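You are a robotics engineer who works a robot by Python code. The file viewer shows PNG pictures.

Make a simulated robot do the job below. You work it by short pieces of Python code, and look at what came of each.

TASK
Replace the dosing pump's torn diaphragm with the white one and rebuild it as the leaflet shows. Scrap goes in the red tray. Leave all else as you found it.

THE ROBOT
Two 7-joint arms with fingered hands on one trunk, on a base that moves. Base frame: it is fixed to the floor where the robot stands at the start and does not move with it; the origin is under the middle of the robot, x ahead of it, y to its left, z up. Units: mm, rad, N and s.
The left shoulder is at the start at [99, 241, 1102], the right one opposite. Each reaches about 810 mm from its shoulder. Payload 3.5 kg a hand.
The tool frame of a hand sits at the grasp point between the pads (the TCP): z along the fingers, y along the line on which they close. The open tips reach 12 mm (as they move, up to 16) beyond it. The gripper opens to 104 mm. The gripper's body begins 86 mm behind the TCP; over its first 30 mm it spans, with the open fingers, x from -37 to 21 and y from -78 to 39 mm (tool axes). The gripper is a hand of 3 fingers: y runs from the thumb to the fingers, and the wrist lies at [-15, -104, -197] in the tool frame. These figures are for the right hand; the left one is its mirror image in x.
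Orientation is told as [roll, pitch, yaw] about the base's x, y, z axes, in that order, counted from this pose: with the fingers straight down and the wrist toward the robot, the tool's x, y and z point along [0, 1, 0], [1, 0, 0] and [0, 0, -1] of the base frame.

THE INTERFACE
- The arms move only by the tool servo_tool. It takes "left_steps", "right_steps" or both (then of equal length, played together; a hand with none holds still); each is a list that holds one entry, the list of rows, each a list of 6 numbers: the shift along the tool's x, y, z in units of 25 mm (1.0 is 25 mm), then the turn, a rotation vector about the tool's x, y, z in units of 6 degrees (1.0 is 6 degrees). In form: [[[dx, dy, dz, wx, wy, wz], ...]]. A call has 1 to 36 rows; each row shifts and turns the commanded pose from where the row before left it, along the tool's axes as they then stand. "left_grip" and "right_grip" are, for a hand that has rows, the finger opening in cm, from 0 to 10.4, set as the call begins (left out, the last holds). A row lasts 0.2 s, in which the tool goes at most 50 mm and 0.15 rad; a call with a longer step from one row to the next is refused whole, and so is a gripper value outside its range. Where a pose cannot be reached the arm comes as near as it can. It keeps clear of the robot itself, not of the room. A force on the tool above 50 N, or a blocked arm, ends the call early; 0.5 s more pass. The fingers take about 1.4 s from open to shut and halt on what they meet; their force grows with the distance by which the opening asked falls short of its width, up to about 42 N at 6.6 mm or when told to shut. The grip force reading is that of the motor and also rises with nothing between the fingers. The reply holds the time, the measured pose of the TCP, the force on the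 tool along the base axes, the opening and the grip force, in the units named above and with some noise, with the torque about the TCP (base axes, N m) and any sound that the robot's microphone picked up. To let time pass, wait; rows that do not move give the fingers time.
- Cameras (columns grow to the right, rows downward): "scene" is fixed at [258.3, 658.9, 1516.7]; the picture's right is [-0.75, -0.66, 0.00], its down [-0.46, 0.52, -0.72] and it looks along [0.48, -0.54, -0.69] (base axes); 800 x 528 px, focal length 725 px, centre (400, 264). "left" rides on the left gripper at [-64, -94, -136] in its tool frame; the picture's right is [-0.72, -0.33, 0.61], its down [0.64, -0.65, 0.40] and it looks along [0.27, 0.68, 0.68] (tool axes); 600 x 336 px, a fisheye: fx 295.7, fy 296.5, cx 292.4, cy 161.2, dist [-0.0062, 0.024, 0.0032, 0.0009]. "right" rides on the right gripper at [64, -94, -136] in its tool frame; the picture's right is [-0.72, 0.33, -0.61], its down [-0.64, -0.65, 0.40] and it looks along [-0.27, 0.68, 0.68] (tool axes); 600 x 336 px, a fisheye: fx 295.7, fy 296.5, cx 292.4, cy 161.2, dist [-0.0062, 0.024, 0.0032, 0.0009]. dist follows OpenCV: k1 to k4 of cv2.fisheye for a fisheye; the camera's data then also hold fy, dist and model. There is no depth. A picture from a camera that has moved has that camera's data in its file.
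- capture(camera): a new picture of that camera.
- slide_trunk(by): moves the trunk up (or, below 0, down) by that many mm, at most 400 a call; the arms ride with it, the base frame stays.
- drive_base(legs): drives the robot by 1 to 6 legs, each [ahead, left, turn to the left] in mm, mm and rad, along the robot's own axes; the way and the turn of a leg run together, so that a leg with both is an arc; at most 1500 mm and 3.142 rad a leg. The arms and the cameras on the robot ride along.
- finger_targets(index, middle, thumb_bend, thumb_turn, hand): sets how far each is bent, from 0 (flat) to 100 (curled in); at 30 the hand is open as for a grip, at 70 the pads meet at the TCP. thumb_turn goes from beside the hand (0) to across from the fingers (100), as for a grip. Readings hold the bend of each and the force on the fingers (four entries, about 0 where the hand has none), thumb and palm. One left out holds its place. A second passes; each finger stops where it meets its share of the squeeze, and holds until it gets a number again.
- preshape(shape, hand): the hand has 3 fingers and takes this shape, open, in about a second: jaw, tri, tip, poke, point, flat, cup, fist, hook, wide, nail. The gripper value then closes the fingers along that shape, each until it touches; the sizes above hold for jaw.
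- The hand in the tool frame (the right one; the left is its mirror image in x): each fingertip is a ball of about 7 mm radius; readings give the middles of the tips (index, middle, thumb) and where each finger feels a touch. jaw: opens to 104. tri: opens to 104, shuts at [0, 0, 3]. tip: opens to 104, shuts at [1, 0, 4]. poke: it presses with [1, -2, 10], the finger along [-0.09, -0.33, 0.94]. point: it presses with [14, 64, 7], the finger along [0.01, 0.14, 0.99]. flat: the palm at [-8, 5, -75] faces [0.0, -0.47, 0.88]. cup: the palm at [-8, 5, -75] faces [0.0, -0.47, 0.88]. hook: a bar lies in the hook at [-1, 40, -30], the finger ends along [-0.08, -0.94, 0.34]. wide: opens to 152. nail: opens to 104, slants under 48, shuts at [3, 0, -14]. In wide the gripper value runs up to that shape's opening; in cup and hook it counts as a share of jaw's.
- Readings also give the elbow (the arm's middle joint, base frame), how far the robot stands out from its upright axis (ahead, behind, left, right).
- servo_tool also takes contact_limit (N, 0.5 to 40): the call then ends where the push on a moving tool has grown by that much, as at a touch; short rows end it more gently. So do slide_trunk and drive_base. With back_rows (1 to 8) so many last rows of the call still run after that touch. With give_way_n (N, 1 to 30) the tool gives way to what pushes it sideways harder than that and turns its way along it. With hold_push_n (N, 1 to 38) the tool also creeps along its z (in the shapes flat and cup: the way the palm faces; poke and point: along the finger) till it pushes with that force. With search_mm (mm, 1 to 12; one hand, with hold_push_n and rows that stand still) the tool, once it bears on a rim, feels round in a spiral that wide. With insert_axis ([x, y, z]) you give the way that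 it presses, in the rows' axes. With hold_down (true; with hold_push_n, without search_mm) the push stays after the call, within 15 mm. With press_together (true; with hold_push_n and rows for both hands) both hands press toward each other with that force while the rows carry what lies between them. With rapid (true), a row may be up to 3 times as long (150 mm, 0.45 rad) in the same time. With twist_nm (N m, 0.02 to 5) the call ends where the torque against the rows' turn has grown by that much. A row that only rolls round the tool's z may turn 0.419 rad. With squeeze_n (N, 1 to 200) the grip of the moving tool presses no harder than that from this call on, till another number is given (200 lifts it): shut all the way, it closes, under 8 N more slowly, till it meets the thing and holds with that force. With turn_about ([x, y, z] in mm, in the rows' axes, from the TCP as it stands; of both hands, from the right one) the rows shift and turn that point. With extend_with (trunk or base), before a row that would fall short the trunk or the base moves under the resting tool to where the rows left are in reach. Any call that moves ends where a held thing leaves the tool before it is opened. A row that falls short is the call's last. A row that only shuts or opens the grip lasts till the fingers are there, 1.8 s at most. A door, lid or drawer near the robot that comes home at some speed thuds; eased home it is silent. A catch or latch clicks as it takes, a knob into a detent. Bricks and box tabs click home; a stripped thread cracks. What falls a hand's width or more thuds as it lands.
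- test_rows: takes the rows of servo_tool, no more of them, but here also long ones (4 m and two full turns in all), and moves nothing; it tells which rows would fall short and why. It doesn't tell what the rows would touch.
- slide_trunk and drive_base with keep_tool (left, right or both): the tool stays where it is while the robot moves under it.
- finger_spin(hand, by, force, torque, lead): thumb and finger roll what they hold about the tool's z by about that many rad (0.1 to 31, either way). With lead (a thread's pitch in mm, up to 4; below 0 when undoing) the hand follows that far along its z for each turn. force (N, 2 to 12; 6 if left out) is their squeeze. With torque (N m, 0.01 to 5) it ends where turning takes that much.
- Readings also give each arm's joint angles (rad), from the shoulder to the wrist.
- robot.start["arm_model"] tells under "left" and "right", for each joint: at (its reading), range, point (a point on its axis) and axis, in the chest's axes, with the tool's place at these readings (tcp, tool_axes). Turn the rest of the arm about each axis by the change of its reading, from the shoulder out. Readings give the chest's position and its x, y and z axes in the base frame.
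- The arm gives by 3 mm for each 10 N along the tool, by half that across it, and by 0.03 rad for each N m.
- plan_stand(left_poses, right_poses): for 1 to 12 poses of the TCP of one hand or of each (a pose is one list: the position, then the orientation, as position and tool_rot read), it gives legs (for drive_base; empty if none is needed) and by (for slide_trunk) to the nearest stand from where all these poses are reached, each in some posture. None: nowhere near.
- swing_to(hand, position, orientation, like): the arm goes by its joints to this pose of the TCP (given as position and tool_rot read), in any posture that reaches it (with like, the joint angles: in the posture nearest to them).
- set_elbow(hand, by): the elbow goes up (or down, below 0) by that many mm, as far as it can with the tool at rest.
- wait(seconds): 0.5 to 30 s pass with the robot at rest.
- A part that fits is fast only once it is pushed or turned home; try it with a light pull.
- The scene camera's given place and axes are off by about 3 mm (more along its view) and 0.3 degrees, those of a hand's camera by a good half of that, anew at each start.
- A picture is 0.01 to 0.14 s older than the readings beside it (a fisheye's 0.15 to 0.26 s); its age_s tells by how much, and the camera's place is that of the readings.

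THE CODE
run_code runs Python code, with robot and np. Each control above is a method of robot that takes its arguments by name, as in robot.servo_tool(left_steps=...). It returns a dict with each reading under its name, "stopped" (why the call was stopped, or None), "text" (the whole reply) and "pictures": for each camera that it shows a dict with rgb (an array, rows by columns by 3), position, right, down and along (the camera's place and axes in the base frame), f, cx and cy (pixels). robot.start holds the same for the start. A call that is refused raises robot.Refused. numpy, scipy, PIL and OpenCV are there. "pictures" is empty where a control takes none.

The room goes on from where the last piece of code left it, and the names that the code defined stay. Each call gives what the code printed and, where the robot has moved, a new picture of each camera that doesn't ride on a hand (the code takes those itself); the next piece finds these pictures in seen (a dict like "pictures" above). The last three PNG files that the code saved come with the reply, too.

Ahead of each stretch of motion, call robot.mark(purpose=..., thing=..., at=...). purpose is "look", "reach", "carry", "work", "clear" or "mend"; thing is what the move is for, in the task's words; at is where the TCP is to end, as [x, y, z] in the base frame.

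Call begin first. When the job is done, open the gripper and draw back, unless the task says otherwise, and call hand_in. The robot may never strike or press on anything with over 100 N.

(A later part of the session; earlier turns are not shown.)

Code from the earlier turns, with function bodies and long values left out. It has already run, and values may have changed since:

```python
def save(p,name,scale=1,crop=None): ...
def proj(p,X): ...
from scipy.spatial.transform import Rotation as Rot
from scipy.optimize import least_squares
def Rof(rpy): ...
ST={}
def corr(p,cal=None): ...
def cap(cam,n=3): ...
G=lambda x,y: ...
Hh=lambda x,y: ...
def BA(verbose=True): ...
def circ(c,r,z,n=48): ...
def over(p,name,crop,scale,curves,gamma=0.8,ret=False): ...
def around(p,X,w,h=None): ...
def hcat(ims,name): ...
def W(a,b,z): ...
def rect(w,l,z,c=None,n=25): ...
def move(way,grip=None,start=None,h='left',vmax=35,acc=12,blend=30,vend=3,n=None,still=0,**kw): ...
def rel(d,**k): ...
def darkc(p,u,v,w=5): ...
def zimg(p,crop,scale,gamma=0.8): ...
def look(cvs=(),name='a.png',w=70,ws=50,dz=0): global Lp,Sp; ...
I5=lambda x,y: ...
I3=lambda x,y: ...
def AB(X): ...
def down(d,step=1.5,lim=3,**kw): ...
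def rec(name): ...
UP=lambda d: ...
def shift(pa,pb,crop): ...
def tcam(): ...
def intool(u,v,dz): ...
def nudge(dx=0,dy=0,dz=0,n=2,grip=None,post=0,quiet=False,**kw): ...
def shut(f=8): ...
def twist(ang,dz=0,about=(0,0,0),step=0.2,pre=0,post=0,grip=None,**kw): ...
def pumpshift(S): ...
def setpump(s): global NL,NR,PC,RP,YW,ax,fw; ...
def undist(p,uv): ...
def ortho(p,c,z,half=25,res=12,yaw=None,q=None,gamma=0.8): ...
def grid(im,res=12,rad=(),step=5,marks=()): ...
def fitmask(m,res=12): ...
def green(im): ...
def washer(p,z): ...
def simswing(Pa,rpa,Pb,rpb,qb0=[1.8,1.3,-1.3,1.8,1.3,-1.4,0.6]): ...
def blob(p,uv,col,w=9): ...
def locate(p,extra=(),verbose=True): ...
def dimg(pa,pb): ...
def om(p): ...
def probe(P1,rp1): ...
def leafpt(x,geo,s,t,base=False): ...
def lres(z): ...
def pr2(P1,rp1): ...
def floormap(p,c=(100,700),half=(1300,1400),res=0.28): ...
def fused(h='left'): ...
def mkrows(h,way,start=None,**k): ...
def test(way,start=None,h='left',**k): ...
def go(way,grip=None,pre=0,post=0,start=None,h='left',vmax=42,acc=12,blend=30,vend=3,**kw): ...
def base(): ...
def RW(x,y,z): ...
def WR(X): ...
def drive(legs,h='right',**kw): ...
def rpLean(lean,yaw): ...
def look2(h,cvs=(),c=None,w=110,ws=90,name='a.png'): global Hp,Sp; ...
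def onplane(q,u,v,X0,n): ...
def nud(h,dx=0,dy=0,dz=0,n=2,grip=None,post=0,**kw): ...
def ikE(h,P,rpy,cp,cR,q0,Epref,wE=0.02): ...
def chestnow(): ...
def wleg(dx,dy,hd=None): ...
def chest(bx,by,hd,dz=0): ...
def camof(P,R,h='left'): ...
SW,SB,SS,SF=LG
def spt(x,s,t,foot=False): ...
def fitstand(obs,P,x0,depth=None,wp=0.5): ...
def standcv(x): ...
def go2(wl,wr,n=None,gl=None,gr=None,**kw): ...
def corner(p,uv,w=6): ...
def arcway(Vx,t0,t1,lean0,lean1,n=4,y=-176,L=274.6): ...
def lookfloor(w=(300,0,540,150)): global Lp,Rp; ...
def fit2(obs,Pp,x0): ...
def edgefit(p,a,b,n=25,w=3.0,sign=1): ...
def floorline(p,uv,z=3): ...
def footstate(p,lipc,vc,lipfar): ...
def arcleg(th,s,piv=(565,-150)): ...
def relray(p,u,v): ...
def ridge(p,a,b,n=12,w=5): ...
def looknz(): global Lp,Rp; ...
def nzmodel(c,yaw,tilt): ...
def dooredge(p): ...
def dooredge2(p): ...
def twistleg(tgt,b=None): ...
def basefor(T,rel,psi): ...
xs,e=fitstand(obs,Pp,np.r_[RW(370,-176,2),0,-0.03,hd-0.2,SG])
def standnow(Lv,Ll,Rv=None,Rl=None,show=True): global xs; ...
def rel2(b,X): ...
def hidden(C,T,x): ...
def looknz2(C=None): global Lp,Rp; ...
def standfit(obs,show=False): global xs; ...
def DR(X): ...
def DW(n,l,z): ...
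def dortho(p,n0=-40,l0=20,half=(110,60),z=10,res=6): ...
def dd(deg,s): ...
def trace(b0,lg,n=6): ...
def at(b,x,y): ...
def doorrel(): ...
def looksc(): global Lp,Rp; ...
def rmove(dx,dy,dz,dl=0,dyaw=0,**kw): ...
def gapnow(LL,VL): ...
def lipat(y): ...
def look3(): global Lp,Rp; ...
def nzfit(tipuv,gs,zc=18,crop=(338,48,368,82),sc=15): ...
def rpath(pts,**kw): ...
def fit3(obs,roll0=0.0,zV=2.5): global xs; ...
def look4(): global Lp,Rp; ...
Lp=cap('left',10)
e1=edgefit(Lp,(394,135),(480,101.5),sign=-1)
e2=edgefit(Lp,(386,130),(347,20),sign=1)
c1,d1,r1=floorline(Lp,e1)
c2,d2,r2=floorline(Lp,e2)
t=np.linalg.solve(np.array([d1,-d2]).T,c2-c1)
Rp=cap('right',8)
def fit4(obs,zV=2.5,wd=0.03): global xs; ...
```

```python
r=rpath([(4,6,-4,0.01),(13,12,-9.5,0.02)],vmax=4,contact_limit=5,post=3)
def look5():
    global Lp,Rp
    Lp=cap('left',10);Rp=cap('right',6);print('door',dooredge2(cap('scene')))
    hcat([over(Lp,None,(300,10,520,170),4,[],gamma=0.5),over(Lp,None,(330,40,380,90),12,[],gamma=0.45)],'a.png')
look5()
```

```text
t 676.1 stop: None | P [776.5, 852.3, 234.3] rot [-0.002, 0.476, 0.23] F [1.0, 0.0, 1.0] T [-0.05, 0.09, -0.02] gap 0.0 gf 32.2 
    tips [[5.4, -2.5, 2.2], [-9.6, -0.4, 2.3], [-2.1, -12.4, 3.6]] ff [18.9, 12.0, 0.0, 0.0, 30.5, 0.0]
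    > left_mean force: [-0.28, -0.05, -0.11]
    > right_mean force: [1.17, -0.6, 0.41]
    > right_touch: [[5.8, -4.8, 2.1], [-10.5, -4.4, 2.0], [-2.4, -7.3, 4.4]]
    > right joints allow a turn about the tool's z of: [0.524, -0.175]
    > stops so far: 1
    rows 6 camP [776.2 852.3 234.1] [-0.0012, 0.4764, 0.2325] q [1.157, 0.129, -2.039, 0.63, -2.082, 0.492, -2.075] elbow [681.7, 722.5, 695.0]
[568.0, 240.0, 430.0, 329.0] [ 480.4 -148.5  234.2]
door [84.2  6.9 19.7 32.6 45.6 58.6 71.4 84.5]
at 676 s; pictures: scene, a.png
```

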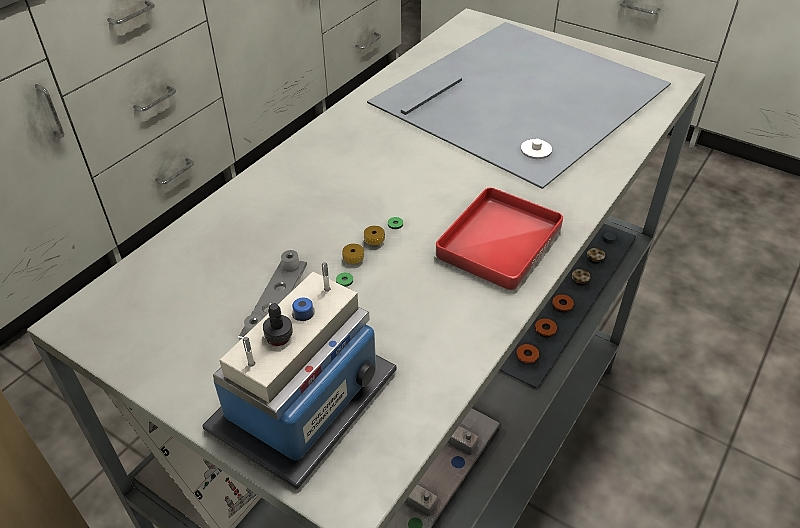

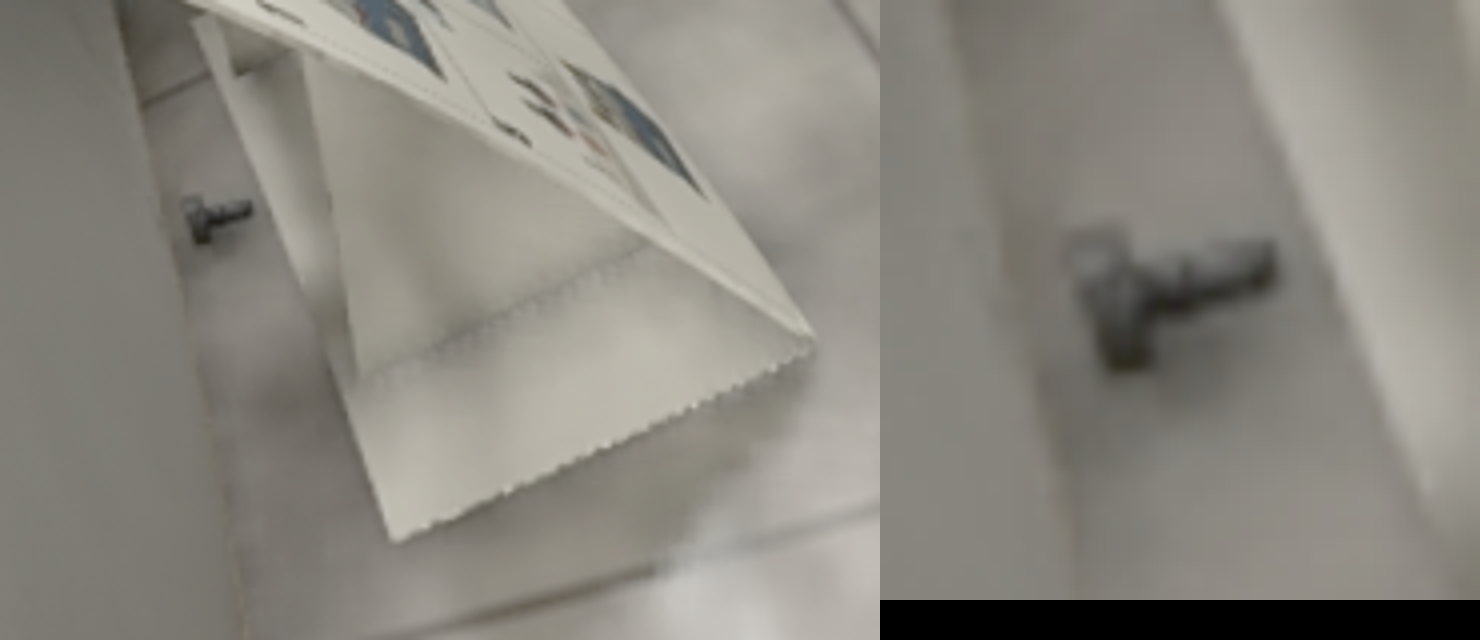

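```python
import time
pl=cap('left');pr=cap('right');ps=cap('scene')
save(pl,'l.png',2);save(pr,'r.png',2);save(ps,'s.png',1.5)
print(dooredge2(ps))
```

```text
[84.2  6.9 19.8 32.7 45.6 58.5 71.4 84.5]
at 676 s; pictures: l.png, r.png, s.png
```

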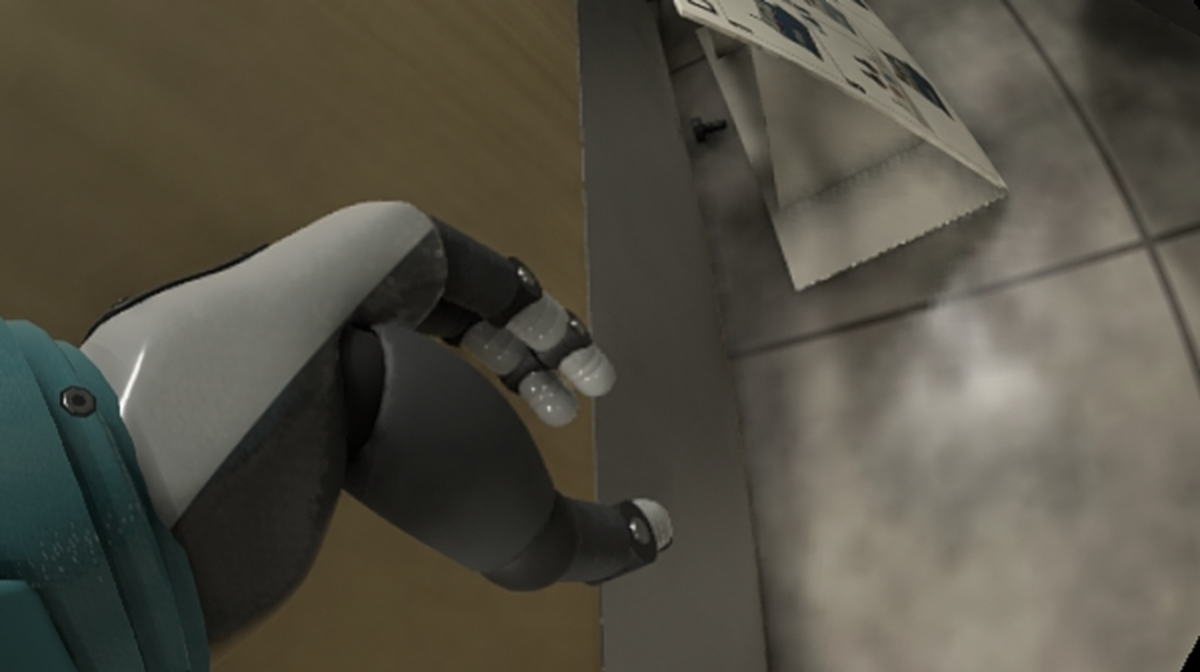

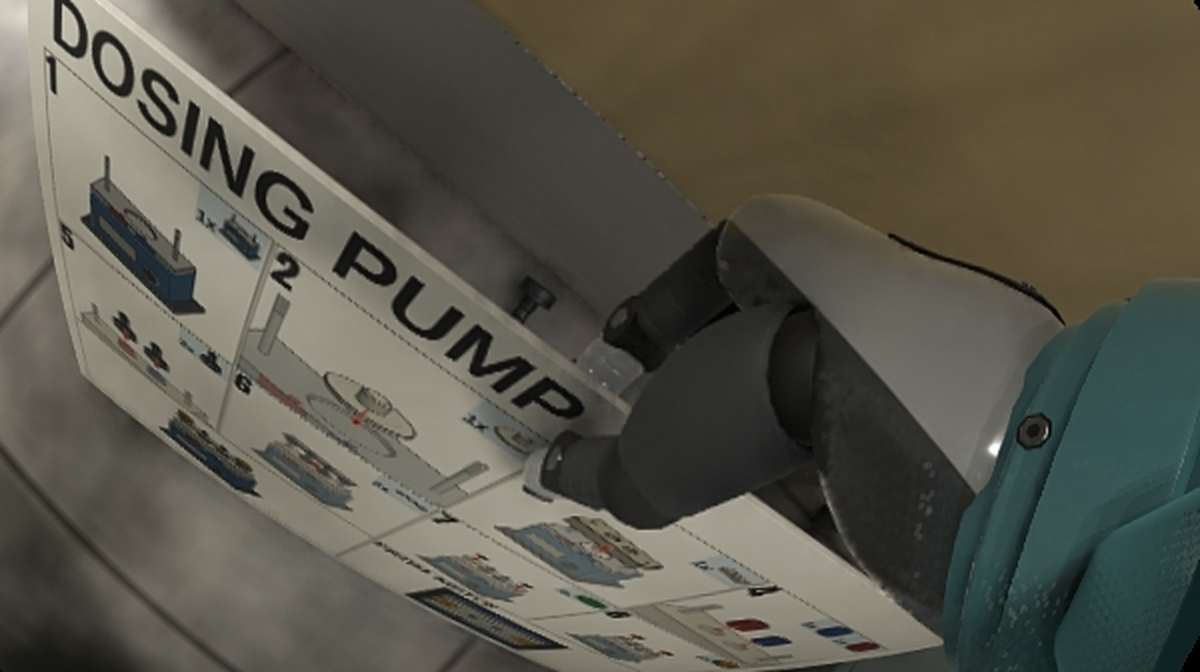

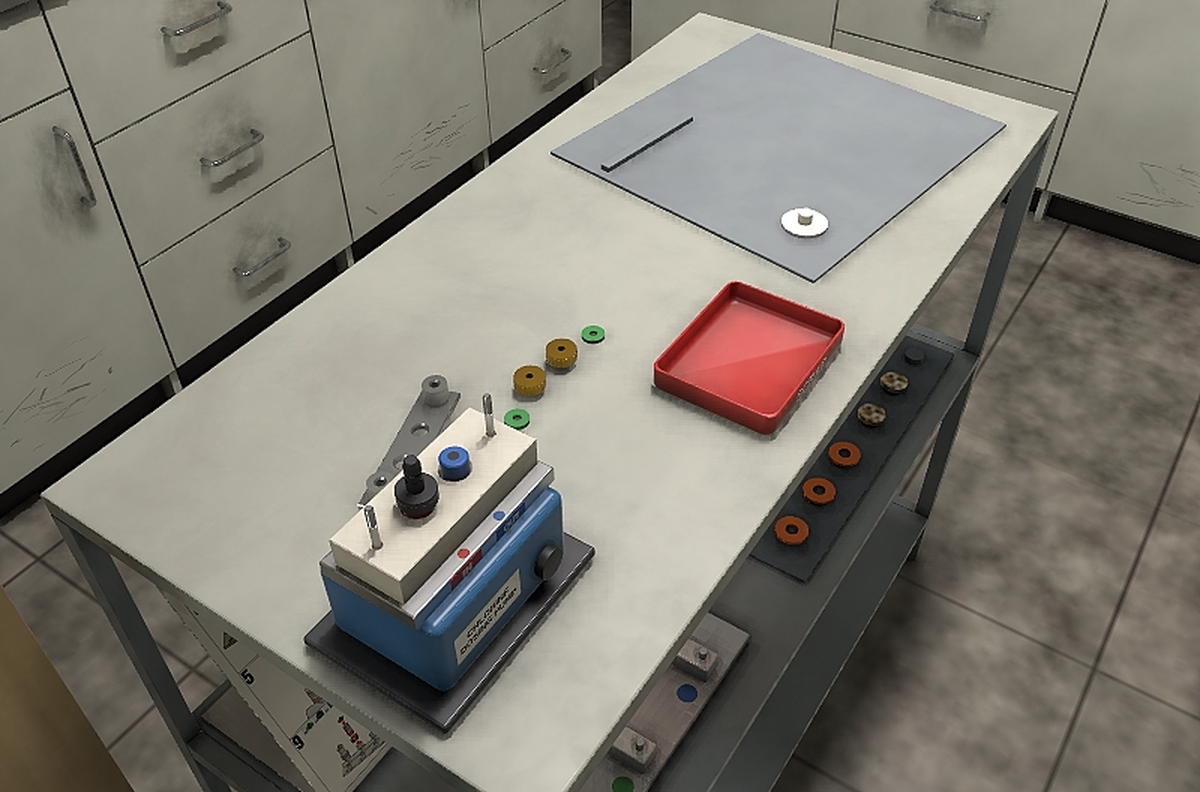

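```python
look5()
print(ST['right_position'],ST['right_tool_rot'],ST['right_wrist_force'],ST['right_fingertips'],ST['trunk travel left (down, up)'])
footstate(Lp,(397.5,144.5),(503,96.5),(345,20))
try:
    import mujoco
    print('have a physics lib')
except Exception as e: print('no physics lib')
```

```text
door [84.3  6.9 19.7 32.7 45.6 74.2 71.5 84.5]
[776.5, 852.3, 234.3] [-0.002, 0.476, 0.23] [1.0, 0.0, 1.0] [[5.4, -2.5, 2.2], [-9.6, -0.4, 2.3], [-2.1, -12.4, 3.6]] [-32.0, 722.0]
side dir 0.0724 lip dir 0.096 corner [522.3  65.4] V [331.9  50.3   3. ] res 0.57 2.68
have a physics lib
at 676 s; pictures: a.png
```

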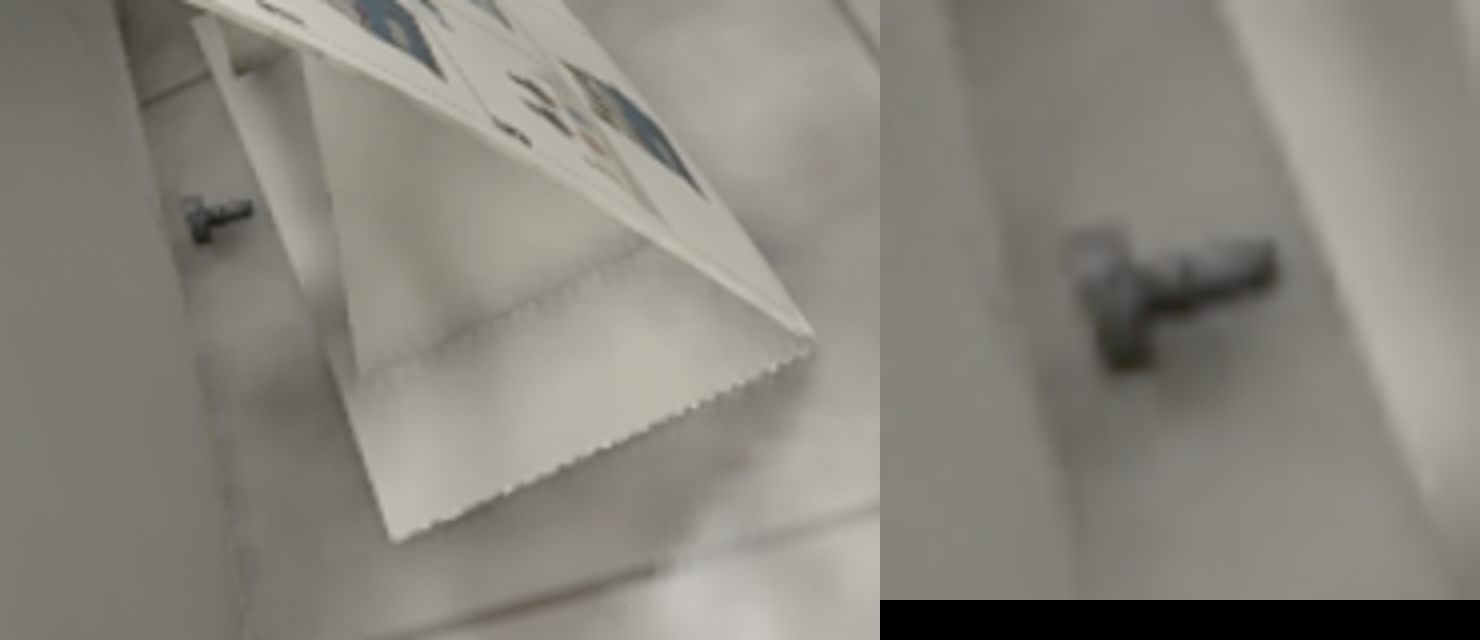

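```python
import mujoco
print(mujoco.__version__)
def toy(mu=0.8,h=3.0,rs=5.5,rc=12.5,gap=13,mass=0.02,roll=1e-4,doorf=0.6,tc=0.01,caps=False):
    m=1e-3
    stem=f'<geom type="capsule" size="{rs*m} {(24-rs)/2*m}" pos="0 0 {(4.75+(24-rs)/2)*m}" mass="{mass*0.35}"/>' if caps else f'<geom type="cylinder" size="{rs*m} {12*m}" pos="0 0 {16.75*m}" mass="{mass*0.35}"/>'
    xml=f'''<mujoco><option timestep="0.001" cone="elliptic" impratio="10" integrator="implicitfast"><flag multiccd="enable"/></option>
    <default><geom friction="{mu} 0.002 {roll}" condim="6" solref="{tc} 1" solimp="0.95 0.99 0.001"/></default>
    <worldbody><geom type="plane" size="2 2 .1" contype="1" conaffinity="0"/>
    <body name="door" pos="0.02 0 {(gap+100)*m}"><joint type="slide" axis="1 0 0" frictionloss="{doorf}" damping="5"/><geom type="box" size=".02 .5 .1" mass="15" contype="1" conaffinity="0"/></body>
    <body name="pl" pos="0 0 0" gravcomp="1"><joint name="x" type="slide" axis="1 0 0"/><joint name="y" type="slide" axis="0 1 0"/><joint name="z" type="slide" axis="0 0 1"/><joint name="w" type="hinge" axis="0 0 1" armature="0.01"/><joint name="p" type="hinge" axis="0 -1 0" pos="-.19 0 0" armature="0.01"/>
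      <geom type="box" size=".095 .209 {h/2*m}" pos="-.095 0 {h/2*m}" mass="1" contype="1" conaffinity="0"/></body>
    <body name="nz"><freejoint/><geom type="cylinder" size="{rc*m} {4.75*m}" mass="{mass*0.65}" contype="0" conaffinity="1"/>{stem.replace('/>',' contype="0" conaffinity="1"/>')}</body></worldbody>
    <actuator><position joint="x" kp="5000" kv="150"/><position joint="y" kp="5000" kv="150"/><position joint="z" kp="5000" kv="150"/><position joint="w" kp="200" kv="4"/><position joint="p" kp="200" kv="4"/></actuator></mujoco>'''
    M_=mujoco.MjModel.from_xml_string(xml);return M_,mujoco.MjData(M_),dict(rs=rs,rc=rc,h=h)
def tset(T,cx,cy,ang,lip,yaw=0):
    "door face at x=0; ang: direction cap->tip in degrees from +x (to the door)"
    M_,D_,g=T;mujoco.mj_resetData(M_,D_);t=np.arctan((g['rc']-g['rs'])/24);a=np.radians(ang)
    ax_=np.array([np.cos(a)*np.cos(t),np.sin(a)*np.cos(t),-np.sin(t)]);R_=Rot.align_vectors([ax_],[[0,0,1]])[0];q=R_.as_quat()
    D_.qpos[6:9]=[cx*1e-3,cy*1e-3,(g['rc']*np.cos(t)+4.75*np.sin(t))*1e-3];D_.qpos[9:13]=[q[3],*q[:3]]
    D_.qpos[1]=D_.ctrl[0]=lip*1e-3;D_.qpos[4]=D_.ctrl[3]=yaw
    for _ in range(300): mujoco.mj_step(M_,D_)
def tstate(T):
    M_,D_,g=T;c=D_.qpos[6:9]*1e3;a=D_.xmat[3].reshape(3,3)[:,2];tip=c+28.75*a
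    return dict(cap=c.round(1),tip=tip.round(1),ang=round(float(np.degrees(np.arctan2(a[1],a[0])))),lip=round(D_.qpos[1]*1e3,1),y=round(D_.qpos[2]*1e3,1),door=round(D_.qpos[0]*1e3,1))
def tmove(T,dx=0,dy=0,dz=0,dp=0,v=20,rest=0.5,tt=None,show=False):
    M_,D_,g=T;c0=D_.ctrl.copy();d=np.array([dx*1e-3,dy*1e-3,dz*1e-3,0,dp]);n=int(1000*(tt or max(0.3,np.linalg.norm([dx,dy,dz,dp*190])/v)))
    for i in range(n):
        s=(i+1)/n;e=min(0.5,200/n);s=(s*s/(2*e) if s<e else (s-e/2 if s<1-e else 1-e-(1-s)**2/(2*e)))/(1-e)
        D_.ctrl[:]=c0+d*s;mujoco.mj_step(M_,D_)
    for _ in range(int(rest*1000)): mujoco.mj_step(M_,D_)
    s=tstate(T)
    if show: print((dx,dy,dz,dp),s)
    return s
t0=time.time()
for mu in (0.6,1.0):
  for h in (2,3):
    T=toy(mu=mu,h=h);tset(T,-20.5,0,-168,-57);print('mu',mu,'h',h,tstate(T))
    tmove(T,8,0,show=1);tmove(T,12,-20,show=1);tmove(T,13,-20,show=1)
print(time.time()-t0)
```

```text
3.10.0
mu 0.6 h 2 {'cap': array([-20.5,   0. ,  13.3]), 'tip': array([-47.5,  -5.7,   5.3]), 'ang': -168, 'lip': np.float64(-57.0), 'y': np.float64(0.0), 'door': np.float64(0.0)}
(8, 0, 0, 0) {'cap': array([-20.5,   0. ,  13.3]), 'tip': array([-47.5,  -5.7,   5.3]), 'ang': -168, 'lip': np.float64(-49.0), 'y': np.float64(0.0), 'door': np.float64(0.0)}
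(12, -20, 0, 0) {'cap': array([ -9.6, -21.6,  13.3]), 'tip': array([-37.1, -23.9,   5.3]), 'ang': -175, 'lip': np.float64(-37.0), 'y': np.float64(-20.0), 'door': np.float64(0.0)}
(13, -20, 0, 0) {'cap': array([  4.2, -45.4,  13.3]), 'tip': array([-23.4, -47. ,   5.3]), 'ang': -177, 'lip': np.float64(-24.0), 'y': np.float64(-40.0), 'door': np.float64(12.2)}
mu 0.6 h 3 {'cap': array([-20.5,   0. ,  13.3]), 'tip': array([-47.5,  -5.7,   5.3]), 'ang': -168, 'lip': np.float64(-57.0), 'y': np.float64(0.0), 'door': np.float64(0.0)}
(8, 0, 0, 0) {'cap': array([-20.5,   0. ,  13.3]), 'tip': array([-47.5,  -5.7,   5.3]), 'ang': -168, 'lip': np.float64(-49.0), 'y': np.float64(0.0), 'door': np.float64(0.0)}
(12, -20, 0, 0) {'cap': array([ -9.4, -16.5,  13.3]), 'tip': array([-36.5, -21.9,   5.3]), 'ang': -169, 'lip': np.float64(-37.0), 'y': np.float64(-20.0), 'door': np.float64(0.0)}
(13, -20, 0, 0) {'cap': array([  4.2, -41.4,  13.3]), 'tip': array([-23.3, -43.1,   5.3]), 'ang': -176, 'lip': np.float64(-24.0), 'y': np.float64(-40.0), 'door': np.float64(11.3)}
mu 1.0 h 2 {'cap': array([-20.5,   0. ,  13.3]), 'tip': array([-47.5,  -5.7,   5.3]), 'ang': -168, 'lip': np.float64(-57.0), 'y': np.float64(0.0), 'door': np.float64(0.0)}
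(8, 0, 0, 0) {'cap': array([-20.5,   0. ,  13.3]), 'tip': array([-47.5,  -5.7,   5.3]), 'ang': -168, 'lip': np.float64(-49.0), 'y': np.float64(0.0), 'door': np.float64(0.0)}
(12, -20, 0, 0) {'cap': array([ -8.6, -15.2,  13.3]), 'tip': array([-35. , -23.3,   5.3]), 'ang': -163, 'lip': np.float64(-37.0), 'y': np.float64(-20.0), 'door': np.float64(0.0)}
(13, -20, 0, 0) {'cap': array([ -0.1, -23.5,  13.3]), 'tip': array([-22.5, -39.8,   5.4]), 'ang': -144, 'lip': np.float64(-24.0), 'y': np.float64(-40.0), 'door': np.float64(11.2)}
mu 1.0 h 3 {'cap': array([-20.5,   0. ,  13.3]), 'tip': array([-47.5,  -5.7,   5.3]), 'ang': -168, 'lip': np.float64(-57.0), 'y': np.float64(0.0), 'door': np.float64(0.0)}
(8, 0, 0, 0) {'cap': array([-20.5,   0. ,  13.3]), 'tip': array([-47.5,  -5.7,   5.3]), 'ang': -168, 'lip': np.float64(-49.0), 'y': np.float64(0.0), 'door': np.float64(0.0)}
(12, -20, 0, 0) {'cap': array([ -9.7, -10.1,  13.3]), 'tip': array([-34.8, -21.6,   5.3]), 'ang': -155, 'lip': np.float64(-37.0), 'y': np.float64(-20.0), 'door': np.float64(0.0)}
(13, -20, 0, 0) {'cap': array([ -3.1, -17.3,  13.3]), 'tip': array([-20.8, -38.6,   5.5]), 'ang': -130, 'lip': np.float64(-24.0), 'y': np.float64(-40.0), 'door': np.float64(9.6)}
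0.9050354957580566
at 676 s; pictures: none, as the robot has not moved
```

```python
import os
print(os.cpu_count())
def sh(s): return 'cap(%5.1f,%6.1f,%4.1f) tip(%5.1f,%6.1f,%4.1f) ang %4d lip %5.1f y %6.1f door %4.1f'%(*s['cap'],*s['tip'],s['ang'],s['lip'],s['y'],s['door'])
for mu in (0.6,0.8,1.0):
  for h in (2,3):
   for caps in (False,True):
    T=toy(mu=mu,h=h,caps=caps);tset(T,-20.5,0,-168,-57);print('mu',mu,'h',h,'caps',caps)
    tmove(T,7,0)
    for st in [(6,-25),(6,-25),(6,-25)]: print('   ',sh(tmove(T,*st)))
```

```text
2
mu 0.6 h 2 caps False
    cap(-16.9,  -9.8,13.3) tip(-44.0, -15.2, 5.3) ang -169 lip -44.0 y  -25.0 door  0.0
    cap(-11.0, -28.2,13.3) tip(-38.6, -30.1, 5.3) ang -176 lip -38.0 y  -50.0 door  0.0
    cap( -7.1, -35.9,13.3) tip(-30.5, -50.5, 5.3) ang -148 lip -32.0 y  -75.0 door  3.7
mu 0.6 h 2 caps True
    cap(-17.7, -15.6,13.3) tip(-44.8, -16.1, 3.6) ang -179 lip -44.0 y  -25.0 door  0.0
    cap(-12.2, -31.1,13.3) tip(-38.9, -36.0, 3.6) ang -170 lip -38.0 y  -50.0 door  0.0
    cap( -7.4, -48.0,13.3) tip(-33.1, -57.0, 4.2) ang -161 lip -32.0 y  -75.0 door  1.8
mu 0.6 h 3 caps False
    cap(-16.6, -12.0,13.3) tip(-44.1, -15.0, 5.3) ang -174 lip -44.0 y  -25.0 door  0.0
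    cap(-10.6, -27.0,13.3) tip(-38.0, -30.0, 5.3) ang -174 lip -38.0 y  -50.0 door  0.0
    cap( -5.1, -43.6,13.3) tip(-32.7, -43.7, 5.3) ang -180 lip -32.0 y  -75.0 door  0.0
mu 0.6 h 3 caps True
    cap(-17.4, -13.8,13.3) tip(-44.3, -17.1, 3.6) ang -173 lip -44.0 y  -25.0 door  0.0
    cap(-11.3, -33.1,13.3) tip(-38.0, -37.4, 3.6) ang -171 lip -38.0 y  -50.0 door  0.0
    cap( -6.7, -47.7,13.3) tip(-32.1, -57.5, 4.0) ang -159 lip -32.0 y  -75.0 door  3.4
mu 0.8 h 2 caps False
    cap(-16.6,  -9.1,13.3) tip(-43.5, -15.6, 5.3) ang -166 lip -44.0 y  -25.0 door  0.0
    cap(-10.7, -23.0,13.3) tip(-37.5, -29.8, 5.3) ang -166 lip -38.0 y  -50.0 door  0.0
    cap( -9.0, -30.6,13.3) tip(-30.0, -48.6, 5.3) ang -139 lip -32.0 y  -75.0 door  2.8
mu 0.8 h 2 caps True
    cap(-17.8, -18.0,13.3) tip(-44.8, -16.6, 3.6) ang  177 lip -44.0 y  -25.0 door  0.0
    cap(-12.4, -31.6,13.3) tip(-38.9, -37.2, 3.7) ang -168 lip -38.0 y  -50.0 door  0.0
    cap( -7.7, -48.1,13.3) tip(-32.9, -58.5, 4.0) ang -157 lip -32.0 y  -75.0 door  2.0
mu 0.8 h 3 caps False
    cap(-16.2,  -9.6,13.3) tip(-43.1, -15.9, 5.3) ang -167 lip -44.0 y  -25.0 door  0.0
    cap(-10.3, -24.2,13.3) tip(-37.5, -29.0, 5.3) ang -170 lip -38.0 y  -50.0 door  0.0
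    cap(-10.0, -29.3,13.3) tip(-28.8, -49.5, 5.3) ang -133 lip -32.0 y  -75.0 door  2.4
mu 0.8 h 3 caps True
    cap(-17.3, -14.6,13.3) tip(-44.3, -17.0, 3.6) ang -175 lip -44.0 y  -25.0 door  0.0
    cap(-11.6, -31.4,13.3) tip(-37.8, -37.9, 3.6) ang -166 lip -38.0 y  -50.0 door  0.0
    cap( -7.1, -47.3,13.3) tip(-31.8, -58.4, 3.6) ang -156 lip -32.0 y  -75.0 door  3.1
mu 1.0 h 2 caps False
    cap(-16.8,  -7.4,13.3) tip(-43.2, -15.6, 5.3) ang -163 lip -44.0 y  -25.0 door  0.0
    cap(-11.0, -19.1,13.3) tip(-37.2, -27.9, 5.3) ang -161 lip -38.0 y  -50.0 door  0.0
    cap(-10.7, -26.1,13.3) tip(-29.5, -46.3, 5.3) ang -133 lip -32.0 y  -75.0 door  1.8
mu 1.0 h 2 caps True
    cap(-18.0, -19.9,13.3) tip(-44.9, -17.0, 3.6) ang  174 lip -44.0 y  -25.0 door  0.0
    cap(-12.2, -33.4,13.3) tip(-38.9, -37.9, 3.7) ang -171 lip -38.0 y  -50.0 door  0.0
    cap( -7.4, -49.6,13.3) tip(-33.0, -58.8, 4.0) ang -160 lip -32.0 y  -75.0 door  1.9
mu 1.0 h 3 caps False
    cap(-16.2,  -8.7,13.3) tip(-42.8, -16.1, 5.3) ang -165 lip -44.0 y  -25.0 door  0.0
    cap(-10.3, -21.0,13.3) tip(-37.0, -28.1, 5.3) ang -165 lip -38.0 y  -50.0 door  0.0
    cap(-10.8, -26.4,13.3) tip(-28.7, -47.4, 5.3) ang -130 lip -32.0 y  -75.0 door  1.9
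mu 1.0 h 3 caps True
    cap(-17.6, -12.3,13.3) tip(-44.2, -17.1, 3.7) ang -170 lip -44.0 y  -25.0 door  0.0
    cap(-11.0, -34.0,13.3) tip(-37.8, -38.0, 3.6) ang -171 lip -38.0 y  -50.0 door  0.0
    cap( -6.3, -48.9,13.3) tip(-32.2, -56.9, 3.9) ang -163 lip -32.0 y  -75.0 door  3.2
at 676 s; pictures: none, as the robot has not moved
```

```python
ENS=[dict(mu=mu,h=h,caps=c,rs=rs) for mu,h,c,rs in [(0.6,2,False,5.5),(0.6,3,False,5.0),(0.8,3,False,5.5),(0.8,2,True,5.5),(1.0,3,False,5.0),(1.0,2,False,5.5),(1.0,3,True,5.5)]]
for e in ENS:
    T=toy(**e);tset(T,-20.5,0,-168,-57);print(e)
    tmove(T,7,0);tmove(T,18,-75)
    for st in [(7,-25),(6,-15),(3,0),(6,30),(6,30),(4,20)]: print('   ',st,sh(tmove(T,*st)))
```

```text
{'mu': 0.6, 'h': 2, 'caps': False, 'rs': 5.5}
    (7, -25) cap( -0.0, -52.4,13.3) tip(-24.0, -66.3, 5.5) ang -150 lip -25.1 y -100.0 door 10.5
    (6, -15) cap( -0.4, -56.7,13.3) tip(-16.0, -79.5, 5.3) ang -124 lip -19.0 y -115.0 door 12.7
    (3, 0) cap( -0.6, -56.1,13.3) tip(-13.1, -80.9, 5.8) ang -117 lip -16.0 y -115.0 door 12.7
    (6, 30) cap( -0.5, -56.3,13.3) tip( -6.0, -83.3, 5.3) ang -101 lip -10.0 y  -85.0 door 12.7
    (6, 30) cap(  0.1, -40.6,14.6) tip( -0.5, -68.0, 5.9) ang  -91 lip  -4.0 y  -55.0 door 12.7
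    (4, 20) cap( -0.1, -20.7,15.3) tip(  2.1, -48.1, 6.8) ang  -85 lip  -0.0 y  -35.0 door 12.7
{'mu': 0.6, 'h': 3, 'caps': False, 'rs': 5.0}
    (7, -25) cap(  2.5, -57.7,13.3) tip(-24.8, -60.3, 4.8) ang -175 lip -25.0 y -100.0 door 10.2
    (6, -15) cap(  8.7, -65.9,13.3) tip(-17.4, -74.4, 4.8) ang -162 lip -19.0 y -115.0 door 20.8
    (3, 0) cap( 11.0, -66.4,13.3) tip(-15.2, -74.5, 4.8) ang -163 lip -16.0 y -115.0 door 20.8
    (6, 30) cap( 17.5, -58.0,13.3) tip( -9.2, -51.5, 4.8) ang  166 lip -10.0 y  -85.0 door 28.1
    (6, 30) cap( 23.3, -41.2,13.3) tip( -3.1, -33.7, 4.8) ang  164 lip  -4.0 y  -55.0 door 33.7
    (4, 20) cap( 27.2, -25.9,13.3) tip( -0.2, -24.7, 4.8) ang  178 lip  -0.0 y  -35.0 door 33.7
{'mu': 0.8, 'h': 3, 'caps': False, 'rs': 5.5}
    (7, -25) cap(-10.6, -32.1,13.3) tip(-20.6, -57.9, 5.3) ang -111 lip -25.0 y -100.0 door  2.7
    (6, -15) cap(-10.3, -32.8,13.3) tip(-14.2, -60.2, 5.3) ang  -98 lip -19.0 y -115.0 door  2.7
    (3, 0) cap( -6.8, -33.1,13.3) tip(-10.6, -60.4, 5.3) ang  -98 lip -16.0 y -115.0 door  6.2
    (6, 30) cap( -1.7, -11.9,13.3) tip( -5.2, -39.3, 5.3) ang  -97 lip -10.0 y  -85.0 door 11.2
    (6, 30) cap(  4.3,  12.8,13.3) tip(  0.8, -14.6, 5.3) ang  -97 lip  -4.0 y  -55.0 door 17.2
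    (4, 20) cap(  8.5,  30.5,13.3) tip(  4.8,   3.2, 5.3) ang  -98 lip  -0.0 y  -35.0 door 21.6
{'mu': 0.8, 'h': 2, 'caps': True, 'rs': 5.5}
    (7, -25) cap(-12.1, -48.7,13.3) tip(-22.8, -73.6, 3.6) ang -113 lip -25.0 y -100.0 door  1.3
    (6, -15) cap(-11.8, -49.6,13.3) tip(-15.5, -76.4, 3.6) ang  -98 lip -19.0 y -115.0 door  1.3
    (3, 0) cap( -9.3, -49.7,13.5) tip(-12.0, -76.5, 3.6) ang  -96 lip -16.0 y -115.0 door  3.5
    (6, 30) cap( -9.1, -20.0,15.2) tip( -7.5, -46.8, 5.0) ang  -87 lip -10.0 y  -85.0 door  3.7
    (6, 30) cap( -9.6,   9.3,15.3) tip( -3.2, -17.0, 5.6) ang  -76 lip  -4.0 y  -55.0 door  3.7
    (4, 20) cap( -9.7,  28.0,15.3) tip( -0.3,   2.6, 5.6) ang  -70 lip  -0.0 y  -35.0 door  3.7
{'mu': 1.0, 'h': 3, 'caps': False, 'rs': 5.0}
    (7, -25) cap( -9.6, -33.0,13.3) tip(-21.0, -57.9, 4.8) ang -115 lip -25.0 y -100.0 door  3.8
    (6, -15) cap( -9.4, -34.3,13.3) tip(-14.5, -61.2, 4.8) ang -101 lip -19.0 y -115.0 door  3.8
    (3, 0) cap( -7.4, -34.3,13.3) tip(-11.4, -61.5, 4.8) ang  -98 lip -16.0 y -115.0 door  5.6
    (6, 30) cap( -1.6, -18.8,13.3) tip( -5.7, -46.1, 5.0) ang  -98 lip -10.0 y  -85.0 door 11.4
    (6, 30) cap(  4.4,  -3.0,13.3) tip(  0.5, -30.2, 4.8) ang  -98 lip  -4.0 y  -55.0 door 17.4
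    (4, 20) cap(  8.4,   7.3,13.3) tip(  4.2, -20.0, 5.2) ang  -99 lip  -0.0 y  -35.0 door 21.5
{'mu': 1.0, 'h': 2, 'caps': False, 'rs': 5.5}
    (7, -25) cap(-11.4, -29.4,13.3) tip(-21.3, -55.1, 5.3) ang -111 lip -25.0 y -100.0 door  2.0
    (6, -15) cap(-11.0, -30.4,13.3) tip(-14.9, -57.8, 5.3) ang  -98 lip -19.0 y -115.0 door  2.0
    (3, 0) cap( -9.3, -30.6,13.5) tip(-11.8, -58.1, 5.3) ang  -95 lip -16.0 y -115.0 door  3.5
    (6, 30) cap( -3.8,  -1.4,13.7) tip( -6.1, -28.9, 5.5) ang  -95 lip -10.0 y  -85.0 door  9.0
    (6, 30) cap( -2.5,  28.2,15.1) tip( -1.6,   0.8, 6.6) ang  -88 lip  -4.0 y  -55.0 door 10.1
    (4, 20) cap( -2.9,  48.1,15.2) tip(  0.8,  20.7, 7.2) ang  -82 lip  -0.0 y  -35.0 door 10.1
{'mu': 1.0, 'h': 3, 'caps': True, 'rs': 5.5}
    (7, -25) cap( -7.7, -55.7,13.3) tip(-23.0, -78.0, 3.6) ang -125 lip -25.0 y -100.0 door  5.4
    (6, -15) cap( -7.9, -58.9,13.3) tip(-15.6, -84.8, 3.6) ang -106 lip -19.0 y -115.0 door  5.4
    (3, 0) cap( -7.7, -58.8,13.3) tip(-12.0, -85.5, 3.6) ang  -99 lip -16.0 y -115.0 door  5.4
    (6, 30) cap( -1.5, -40.0,13.3) tip( -7.9, -67.1, 5.9) ang -103 lip -10.0 y  -85.0 door 11.7
    (6, 30) cap(  2.3, -33.9,13.2) tip(-22.6, -47.1, 7.4) ang -152 lip  -4.0 y  -55.0 door 12.9
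    (4, 20) cap(  3.1, -32.7,13.2) tip(-25.1, -33.7, 7.4) ang -178 lip  -0.0 y  -35.0 door 12.9
at 676 s; pictures: none, as the robot has not moved
```

```python
ENS=[dict(mu=mu,h=h,caps=c,rs=rs,doorf=df) for mu,h,c,rs,df in [(0.5,2,False,5.5,.6),(0.6,2.5,False,5.0,.6),(0.8,2,False,5.5,.9),(0.8,2,True,5.5,.6),(0.5,3,False,5.5,.6),(0.7,2,False,4.5,.4)]]
def climb(T,show=False):
    tset(T,-13,0,-97,-22.5)
    for k in range(4):
        s=tmove(T,5,30)
        if s['cap'][2]>14.6 and s['lip']-s['door']>-7: break
    return s,k
for e in ENS:
    T=toy(**e);s,k=climb(T);print(e,k);print('    climbed ',sh(s))
    for st in [(0,-15),(0,-15),(0,-15)]: print('   ',st,sh(tmove(T,*st)))
    s,k=climb(T)
    for dp in (0.01,0.02,0.03,0.05,0.1): print('    rock',dp,sh(tmove(T,dp=dp,v=10)))
```

```text
{'mu': 0.5, 'h': 2, 'caps': False, 'rs': 5.5, 'doorf': 0.6} 3
    climbed  cap(-13.4, 101.3,15.2) tip( -3.4,  75.6, 7.2) ang  -69 lip  -2.5 y  120.0 door  0.0
    (0, -15) cap(-13.6,  86.2,15.2) tip( -3.4,  60.6, 7.2) ang  -68 lip  -2.5 y  105.0 door  0.0
    (0, -15) cap(-13.5,  71.2,15.2) tip( -3.4,  45.6, 7.2) ang  -68 lip  -2.5 y   90.0 door  0.0
    (0, -15) cap(-13.6,  56.2,15.2) tip( -3.4,  30.6, 7.2) ang  -68 lip  -2.5 y   75.0 door  0.0
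    rock 0.01 cap(-13.4, 101.3,16.9) tip( -3.5,  75.6, 8.9) ang  -69 lip  -2.5 y  120.0 door  0.0
    rock 0.02 cap(-43.7,  78.9,19.7) tip(-19.1,  66.0,12.4) ang  -28 lip  -2.5 y  120.0 door  0.6
    rock 0.03 cap(-48.3,  46.3,24.0) tip(-21.1,  53.1,17.5) ang   14 lip  -2.5 y  120.0 door  0.6
    rock 0.05 cap(-50.9,  52.5,31.0) tip(-22.8,  55.5,26.0) ang    6 lip  -2.5 y  120.0 door  0.6
    rock 0.1 cap(-55.0,  57.5,44.9) tip(-26.4,  57.5,42.8) ang    0 lip  -2.5 y  120.0 door  0.6
{'mu': 0.6, 'h': 2.5, 'caps': False, 'rs': 5.0, 'doorf': 0.6} 3
    climbed  cap(-13.1, 103.2,15.8) tip(  1.9,  80.9, 5.5) ang  -56 lip  -2.5 y  120.0 door  0.0
    (0, -15) cap(-17.6,  82.7,15.8) tip(  4.3,  67.9, 4.6) ang  -34 lip  -2.5 y  105.0 door  0.0
    (0, -15) cap(-17.9,  45.6,15.8) tip(  6.4,  56.2, 4.6) ang   23 lip  -2.5 y   90.0 door  0.1
    (0, -15) cap(-13.6,  26.9,15.8) tip(  3.8,  46.8, 4.6) ang   49 lip  -2.5 y   75.0 door  0.1
    rock 0.01 cap(-11.6, 103.5,17.2) tip(  2.4,  80.9, 6.2) ang  -58 lip  -2.6 y  119.9 door  1.6
    rock 0.02 cap( -6.4, 101.6,20.9) tip(  7.3,  82.7, 4.0) ang  -54 lip  -2.5 y  120.0 door 12.1
    rock 0.03 cap( -2.6, 100.3,25.3) tip(  7.2,  84.8, 3.2) ang  -58 lip  -2.5 y  120.0 door 12.3
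    rock 0.05 cap(  1.5,  94.9,28.7) tip(  1.5,  94.9,-0.0) ang  -25 lip  -2.5 y  120.0 door 14.0
    rock 0.1 cap(  3.4,  94.9,13.3) tip(-24.1,  94.9, 4.8) ang  180 lip  -2.5 y  120.0 door 15.7
{'mu': 0.8, 'h': 2, 'caps': False, 'rs': 5.5, 'doorf': 0.9} 3
    climbed  cap(-13.3, 101.4,15.2) tip( -4.8,  75.2, 7.2) ang  -72 lip  -2.5 y  120.0 door  0.1
    (0, -15) cap(-13.7,  86.3,15.2) tip( -4.9,  60.1, 7.2) ang  -71 lip  -2.5 y  105.0 door  0.1
    (0, -15) cap(-13.7,  71.3,15.2) tip( -4.8,  45.2, 7.2) ang  -71 lip  -2.5 y   90.0 door  0.1
    (0, -15) cap(-13.7,  56.3,15.2) tip( -4.8,  30.2, 7.2) ang  -71 lip  -2.5 y   75.0 door  0.1
    rock 0.01 cap(-16.7, 100.2,17.0) tip( -6.1,  74.7, 9.1) ang  -68 lip  -2.5 y  120.0 door  0.1
    rock 0.02 cap(-42.5,  74.2,19.8) tip(-16.5,  64.3,12.5) ang  -21 lip  -2.5 y  120.0 door  0.1
    rock 0.03 cap(-45.6,  50.8,24.1) tip(-17.9,  55.1,17.7) ang    9 lip  -2.5 y  120.0 door  0.1
    rock 0.05 cap(-47.5,  56.4,31.4) tip(-19.2,  57.3,26.4) ang    2 lip  -2.5 y  120.0 door  0.1
    rock 0.1 cap(-51.4,  57.9,45.7) tip(-22.8,  57.9,43.6) ang    0 lip  -2.5 y  120.0 door  0.1
{'mu': 0.8, 'h': 2, 'caps': True, 'rs': 5.5, 'doorf': 0.6} 3
    climbed  cap(-13.2, 100.7,15.3) tip( -3.2,  75.5, 5.6) ang  -68 lip  -2.5 y  120.0 door  0.2
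    (0, -15) cap(-13.8,  85.4,15.3) tip( -3.3,  60.5, 5.6) ang  -67 lip  -2.5 y  105.0 door  0.2
    (0, -15) cap(-13.8,  70.4,15.3) tip( -3.2,  45.5, 5.6) ang  -67 lip  -2.5 y   90.0 door  0.2
    (0, -15) cap(-13.7,  55.5,15.3) tip( -3.2,  30.5, 5.6) ang  -67 lip  -2.5 y   75.0 door  0.2
    rock 0.01 cap(-16.4,  99.3,17.0) tip( -4.1,  75.2, 7.4) ang  -63 lip  -2.5 y  120.0 door  0.2
    rock 0.02 cap(-36.9,  70.5,20.0) tip( -9.8,  67.3,11.1) ang   -7 lip  -2.5 y  120.0 door  0.2
    rock 0.03 cap(-37.7,  69.5,24.6) tip(-10.3,  67.1,16.5) ang   -5 lip  -2.5 y  120.0 door  0.2
    rock 0.05 cap(-39.3,  64.8,32.3) tip(-11.4,  65.8,25.6) ang    2 lip  -2.5 y  120.0 door  0.2
    rock 0.1 cap(-43.3,  65.7,47.4) tip(-14.9,  66.0,43.6) ang    1 lip  -2.5 y  120.0 door  0.2
{'mu': 0.5, 'h': 3, 'caps': False, 'rs': 5.5, 'doorf': 0.6} 3
    climbed  cap(-14.9, 102.6,15.6) tip(  1.1,  80.6, 6.3) ang  -54 lip  -2.6 y  119.9 door  0.2
    (0, -15) cap(-11.7,  94.2,16.2) tip(  2.8,  71.6, 5.8) ang  -57 lip  -2.5 y  105.0 door  2.2
    (0, -15) cap(-11.9,  84.5,16.2) tip(  3.9,  63.2, 5.1) ang  -53 lip  -2.5 y   90.0 door  2.2
    (0, -15) cap(-14.9,  76.3,16.3) tip(  5.1,  59.0, 5.0) ang  -41 lip  -2.5 y   75.0 door  2.2
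    rock 0.01 cap( -7.7, 103.1,18.1) tip(  5.3,  81.1, 4.9) ang  -59 lip  -2.5 y  120.0 door  7.3
    rock 0.02 cap( -5.7, 101.9,21.3) tip(  7.2,  82.5, 4.5) ang  -56 lip  -2.6 y  120.0 door  7.6
    rock 0.03 cap( -3.2,  99.6,25.7) tip(  9.5,  86.4, 3.5) ang  -46 lip  -2.5 y  120.0 door 10.9
    rock 0.05 cap( -1.7,  98.9,33.3) tip(  7.4,  89.6, 7.6) ang  -46 lip  -2.6 y  120.0 door 11.6
    rock 0.1 cap(  1.0,  96.7,44.4) tip( -9.3,  96.7,17.5) ang -180 lip  -2.5 y  120.0 door 14.3
{'mu': 0.7, 'h': 2, 'caps': False, 'rs': 4.5, 'doorf': 0.4} 3
    climbed  cap(-13.2, 101.8,15.3) tip( -3.6,  76.2, 6.2) ang  -69 lip  -2.5 y  120.0 door  0.1
    (0, -15) cap(-13.6,  86.6,15.3) tip( -3.7,  61.2, 6.2) ang  -69 lip  -2.5 y  105.0 door  0.1
    (0, -15) cap(-13.7,  71.6,15.3) tip( -3.6,  46.2, 6.2) ang  -68 lip  -2.5 y   90.0 door  0.1
    (0, -15) cap(-13.6,  56.6,15.3) tip( -3.6,  31.2, 6.2) ang  -69 lip  -2.5 y   75.0 door  0.1
    rock 0.01 cap(-15.8, 100.7,17.0) tip( -4.4,  75.9, 8.1) ang  -65 lip  -2.5 y  120.0 door  0.1
    rock 0.02 cap(-38.2,  75.1,19.9) tip(-11.7,  67.7,11.6) ang  -16 lip  -2.5 y  120.0 door  0.1
    rock 0.03 cap(-40.4,  63.6,24.5) tip(-12.6,  64.1,17.0) ang    1 lip  -2.5 y  120.0 door  0.1
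    rock 0.05 cap(-41.8,  63.2,32.0) tip(-13.7,  63.9,26.0) ang    1 lip  -2.5 y  120.0 door  0.1
    rock 0.1 cap(-45.8,  63.9,46.9) tip(-17.2,  64.1,43.7) ang    0 lip  -2.5 y  120.0 door  0.1
at 676 s; pictures: none, as the robot has not moved
```

```python
ENS=[dict(mu=mu,h=h,caps=c,rs=rs,doorf=df,roll=ro) for mu,h,c,rs,df,ro in [(0.5,3,False,5.5,.6,1e-4),(0.6,2.5,False,5.0,.6,1e-4),(0.5,3,False,4.5,.9,3e-4),(0.5,3,True,5.5,.6,1e-4),(0.6,2.5,False,5.5,.6,3e-5),(0.45,3,False,5.0,.6,3e-4),(0.7,2,False,5.0,.6,3e-4)]]
import copy
STATES=[]
for e in ENS:
    for stop in (-6,-2):
        T=toy(**e);tset(T,-13,0,-97,-22.5)
        for k in range(12):
            s=tmove(T,2,12,rest=0.1)
            if s['lip']-s['door']>stop-1: break
        s=tmove(T,0,0);print(list(e.values()),sh(s))
        if s['cap'][2]>14.6: STATES.append((T,copy.copy(T[1])))
def trial(seq,verbose=False):
    out=[]
    for T,D0 in STATES:
        T=(T[0],copy.copy(D0),T[2])
        for a in seq:
            if a[0]=='door': T[1].qpos[0]+=a[1]*1e-3;s=tmove(T,0,0,rest=0,tt=0.2)
            else: s=tmove(T,*a[:4],v=a[4] if len(a)>4 else 20,rest=0.3)
            if verbose: print('     ',a,sh(s))
        s=tmove(T,dp=0.25,v=30,rest=0.8);out.append(round(s['lip']-0.0-(s['cap'][0])) if s['cap'][2]>35 else 0)
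        if verbose: print('  end',sh(s))
    return out
for seq in [[('door',15)],[('door',15),(0,0,0,0.02,3)],[('door',15),(0,-15,0,0)],[('door',15),(0,-30,0,0)],[('door',15),(8,-15,0,0)],[('door',15),(8,-30,0,0)],[('door',15),(8,0,0,0)],[(-12,-20,0,0)],[(-12,-30,0,0)],[(0,-20,0,0),('door',15)],[(0,-20,0,0),('door',15),(8,0,0,0)]]:
    print(seq,trial(seq))
```

```text
[0.5, 3, False, 5.5, 0.6, 0.0001] cap(-13.3,  83.7,16.3) tip( -0.7,  60.4, 5.1) ang  -62 lip  -6.5 y   96.0 door  0.0
[0.5, 3, False, 5.5, 0.6, 0.0001] cap(-14.8, 102.6,15.7) tip(  1.1,  80.5, 6.3) ang  -54 lip  -2.6 y  120.0 door  0.4
[0.6, 2.5, False, 5.0, 0.6, 0.0001] cap(-13.3,  83.6,15.8) tip( -5.4,  57.3, 7.1) ang  -73 lip  -6.5 y   96.0 door  0.1
[0.6, 2.5, False, 5.0, 0.6, 0.0001] cap(-13.3, 106.2,15.8) tip( -2.9,  80.8, 7.2) ang  -68 lip  -2.5 y  120.0 door  0.1
[0.5, 3, False, 4.5, 0.9, 0.0003] cap(-13.3,  82.4,16.3) tip( -1.3,  59.3, 4.1) ang  -63 lip  -6.5 y   96.0 door  0.0
[0.5, 3, False, 4.5, 0.9, 0.0003] cap(-13.0, 104.0,16.3) tip(  3.3,  83.6, 4.3) ang  -52 lip  -2.5 y  120.0 door  0.0
[0.5, 3, True, 5.5, 0.6, 0.0001] cap(-13.1,  81.8,16.2) tip(  1.4,  60.7, 3.2) ang  -55 lip  -6.5 y   96.0 door  0.0
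[0.5, 3, True, 5.5, 0.6, 0.0001] cap(-14.1,  99.2,15.8) tip(  4.1,  80.0, 4.4) ang  -47 lip  -2.6 y  120.0 door  0.2
[0.6, 2.5, False, 5.5, 0.6, 3e-05] cap(-13.2,  83.7,15.7) tip( -6.7,  56.9, 7.7) ang  -76 lip  -6.5 y   96.0 door  0.1
[0.6, 2.5, False, 5.5, 0.6, 3e-05] cap(-13.3, 106.5,15.7) tip( -4.4,  80.4, 7.7) ang  -71 lip  -2.5 y  120.0 door  0.1
[0.45, 3, False, 5.0, 0.6, 0.0003] cap(-13.3,  82.4,16.3) tip( -0.9,  59.2, 4.6) ang  -62 lip  -6.5 y   96.0 door  0.0
[0.45, 3, False, 5.0, 0.6, 0.0003] cap(-14.2, 103.0,16.2) tip(  3.4,  83.1, 5.0) ang  -49 lip  -2.5 y  120.0 door  0.0
[0.7, 2, False, 5.0, 0.6, 0.0003] cap(-13.2,  78.7,15.3) tip( -6.3,  52.1, 6.7) ang  -75 lip  -6.5 y   96.0 door  0.1
[0.7, 2, False, 5.0, 0.6, 0.0003] cap(-13.3, 101.4,15.3) tip( -3.8,  75.7, 6.7) ang  -70 lip  -2.5 y  120.0 door  0.1
[('door', 15)] [0, 0, 0, 47, 0, 0, 0, 0, 49, 51, 0, 0, 49, 48]
[('door', 15), (0, 0, 0, 0.02, 3)] [0, 0, 0, 47, 0, 0, 0, 0, 52, 51, 0, 0, 50, 50]
[('door', 15), (0, -15, 0, 0)] [0, 0, 0, 47, 0, 28, 0, 0, 0, 50, 0, 28, 49, 49]
[('door', 15), (0, -30, 0, 0)] [29, 0, 0, 47, 26, 0, 0, 0, 0, 49, 27, 26, 49, 49]
[('door', 15), (8, -15, 0, 0)] [0, 0, 0, 47, 0, 0, 0, 0, 0, 51, 0, 0, 49, 48]
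[('door', 15), (8, -30, 0, 0)] [0, 0, 0, 47, 0, 3, 0, 0, -1, 50, 0, 0, 49, 48]
[('door', 15), (8, 0, 0, 0)] [0, 0, 0, 47, 0, 0, 0, 0, 49, 51, 0, 0, 49, 49]
[(-12, -20, 0, 0)] [0, 0, 0, 47, 21, 21, 0, 0, 0, 0, 22, 0, 49, 48]
[(-12, -30, 0, 0)] [0, 25, 0, 47, 0, 0, 0, 24, 0, 0, 0, 0, 49, 49]
[(0, -20, 0, 0), ('door', 15)] [0, 0, 0, 47, 29, 26, 23, 0, 50, 51, 0, 0, 49, 48]
[(0, -20, 0, 0), ('door', 15), (8, 0, 0, 0)] [0, 0, 0, 47, 29, 3, 23, 0, 50, 51, 0, 0, 49, 48]
at 676 s; pictures: none, as the robot has not moved
```

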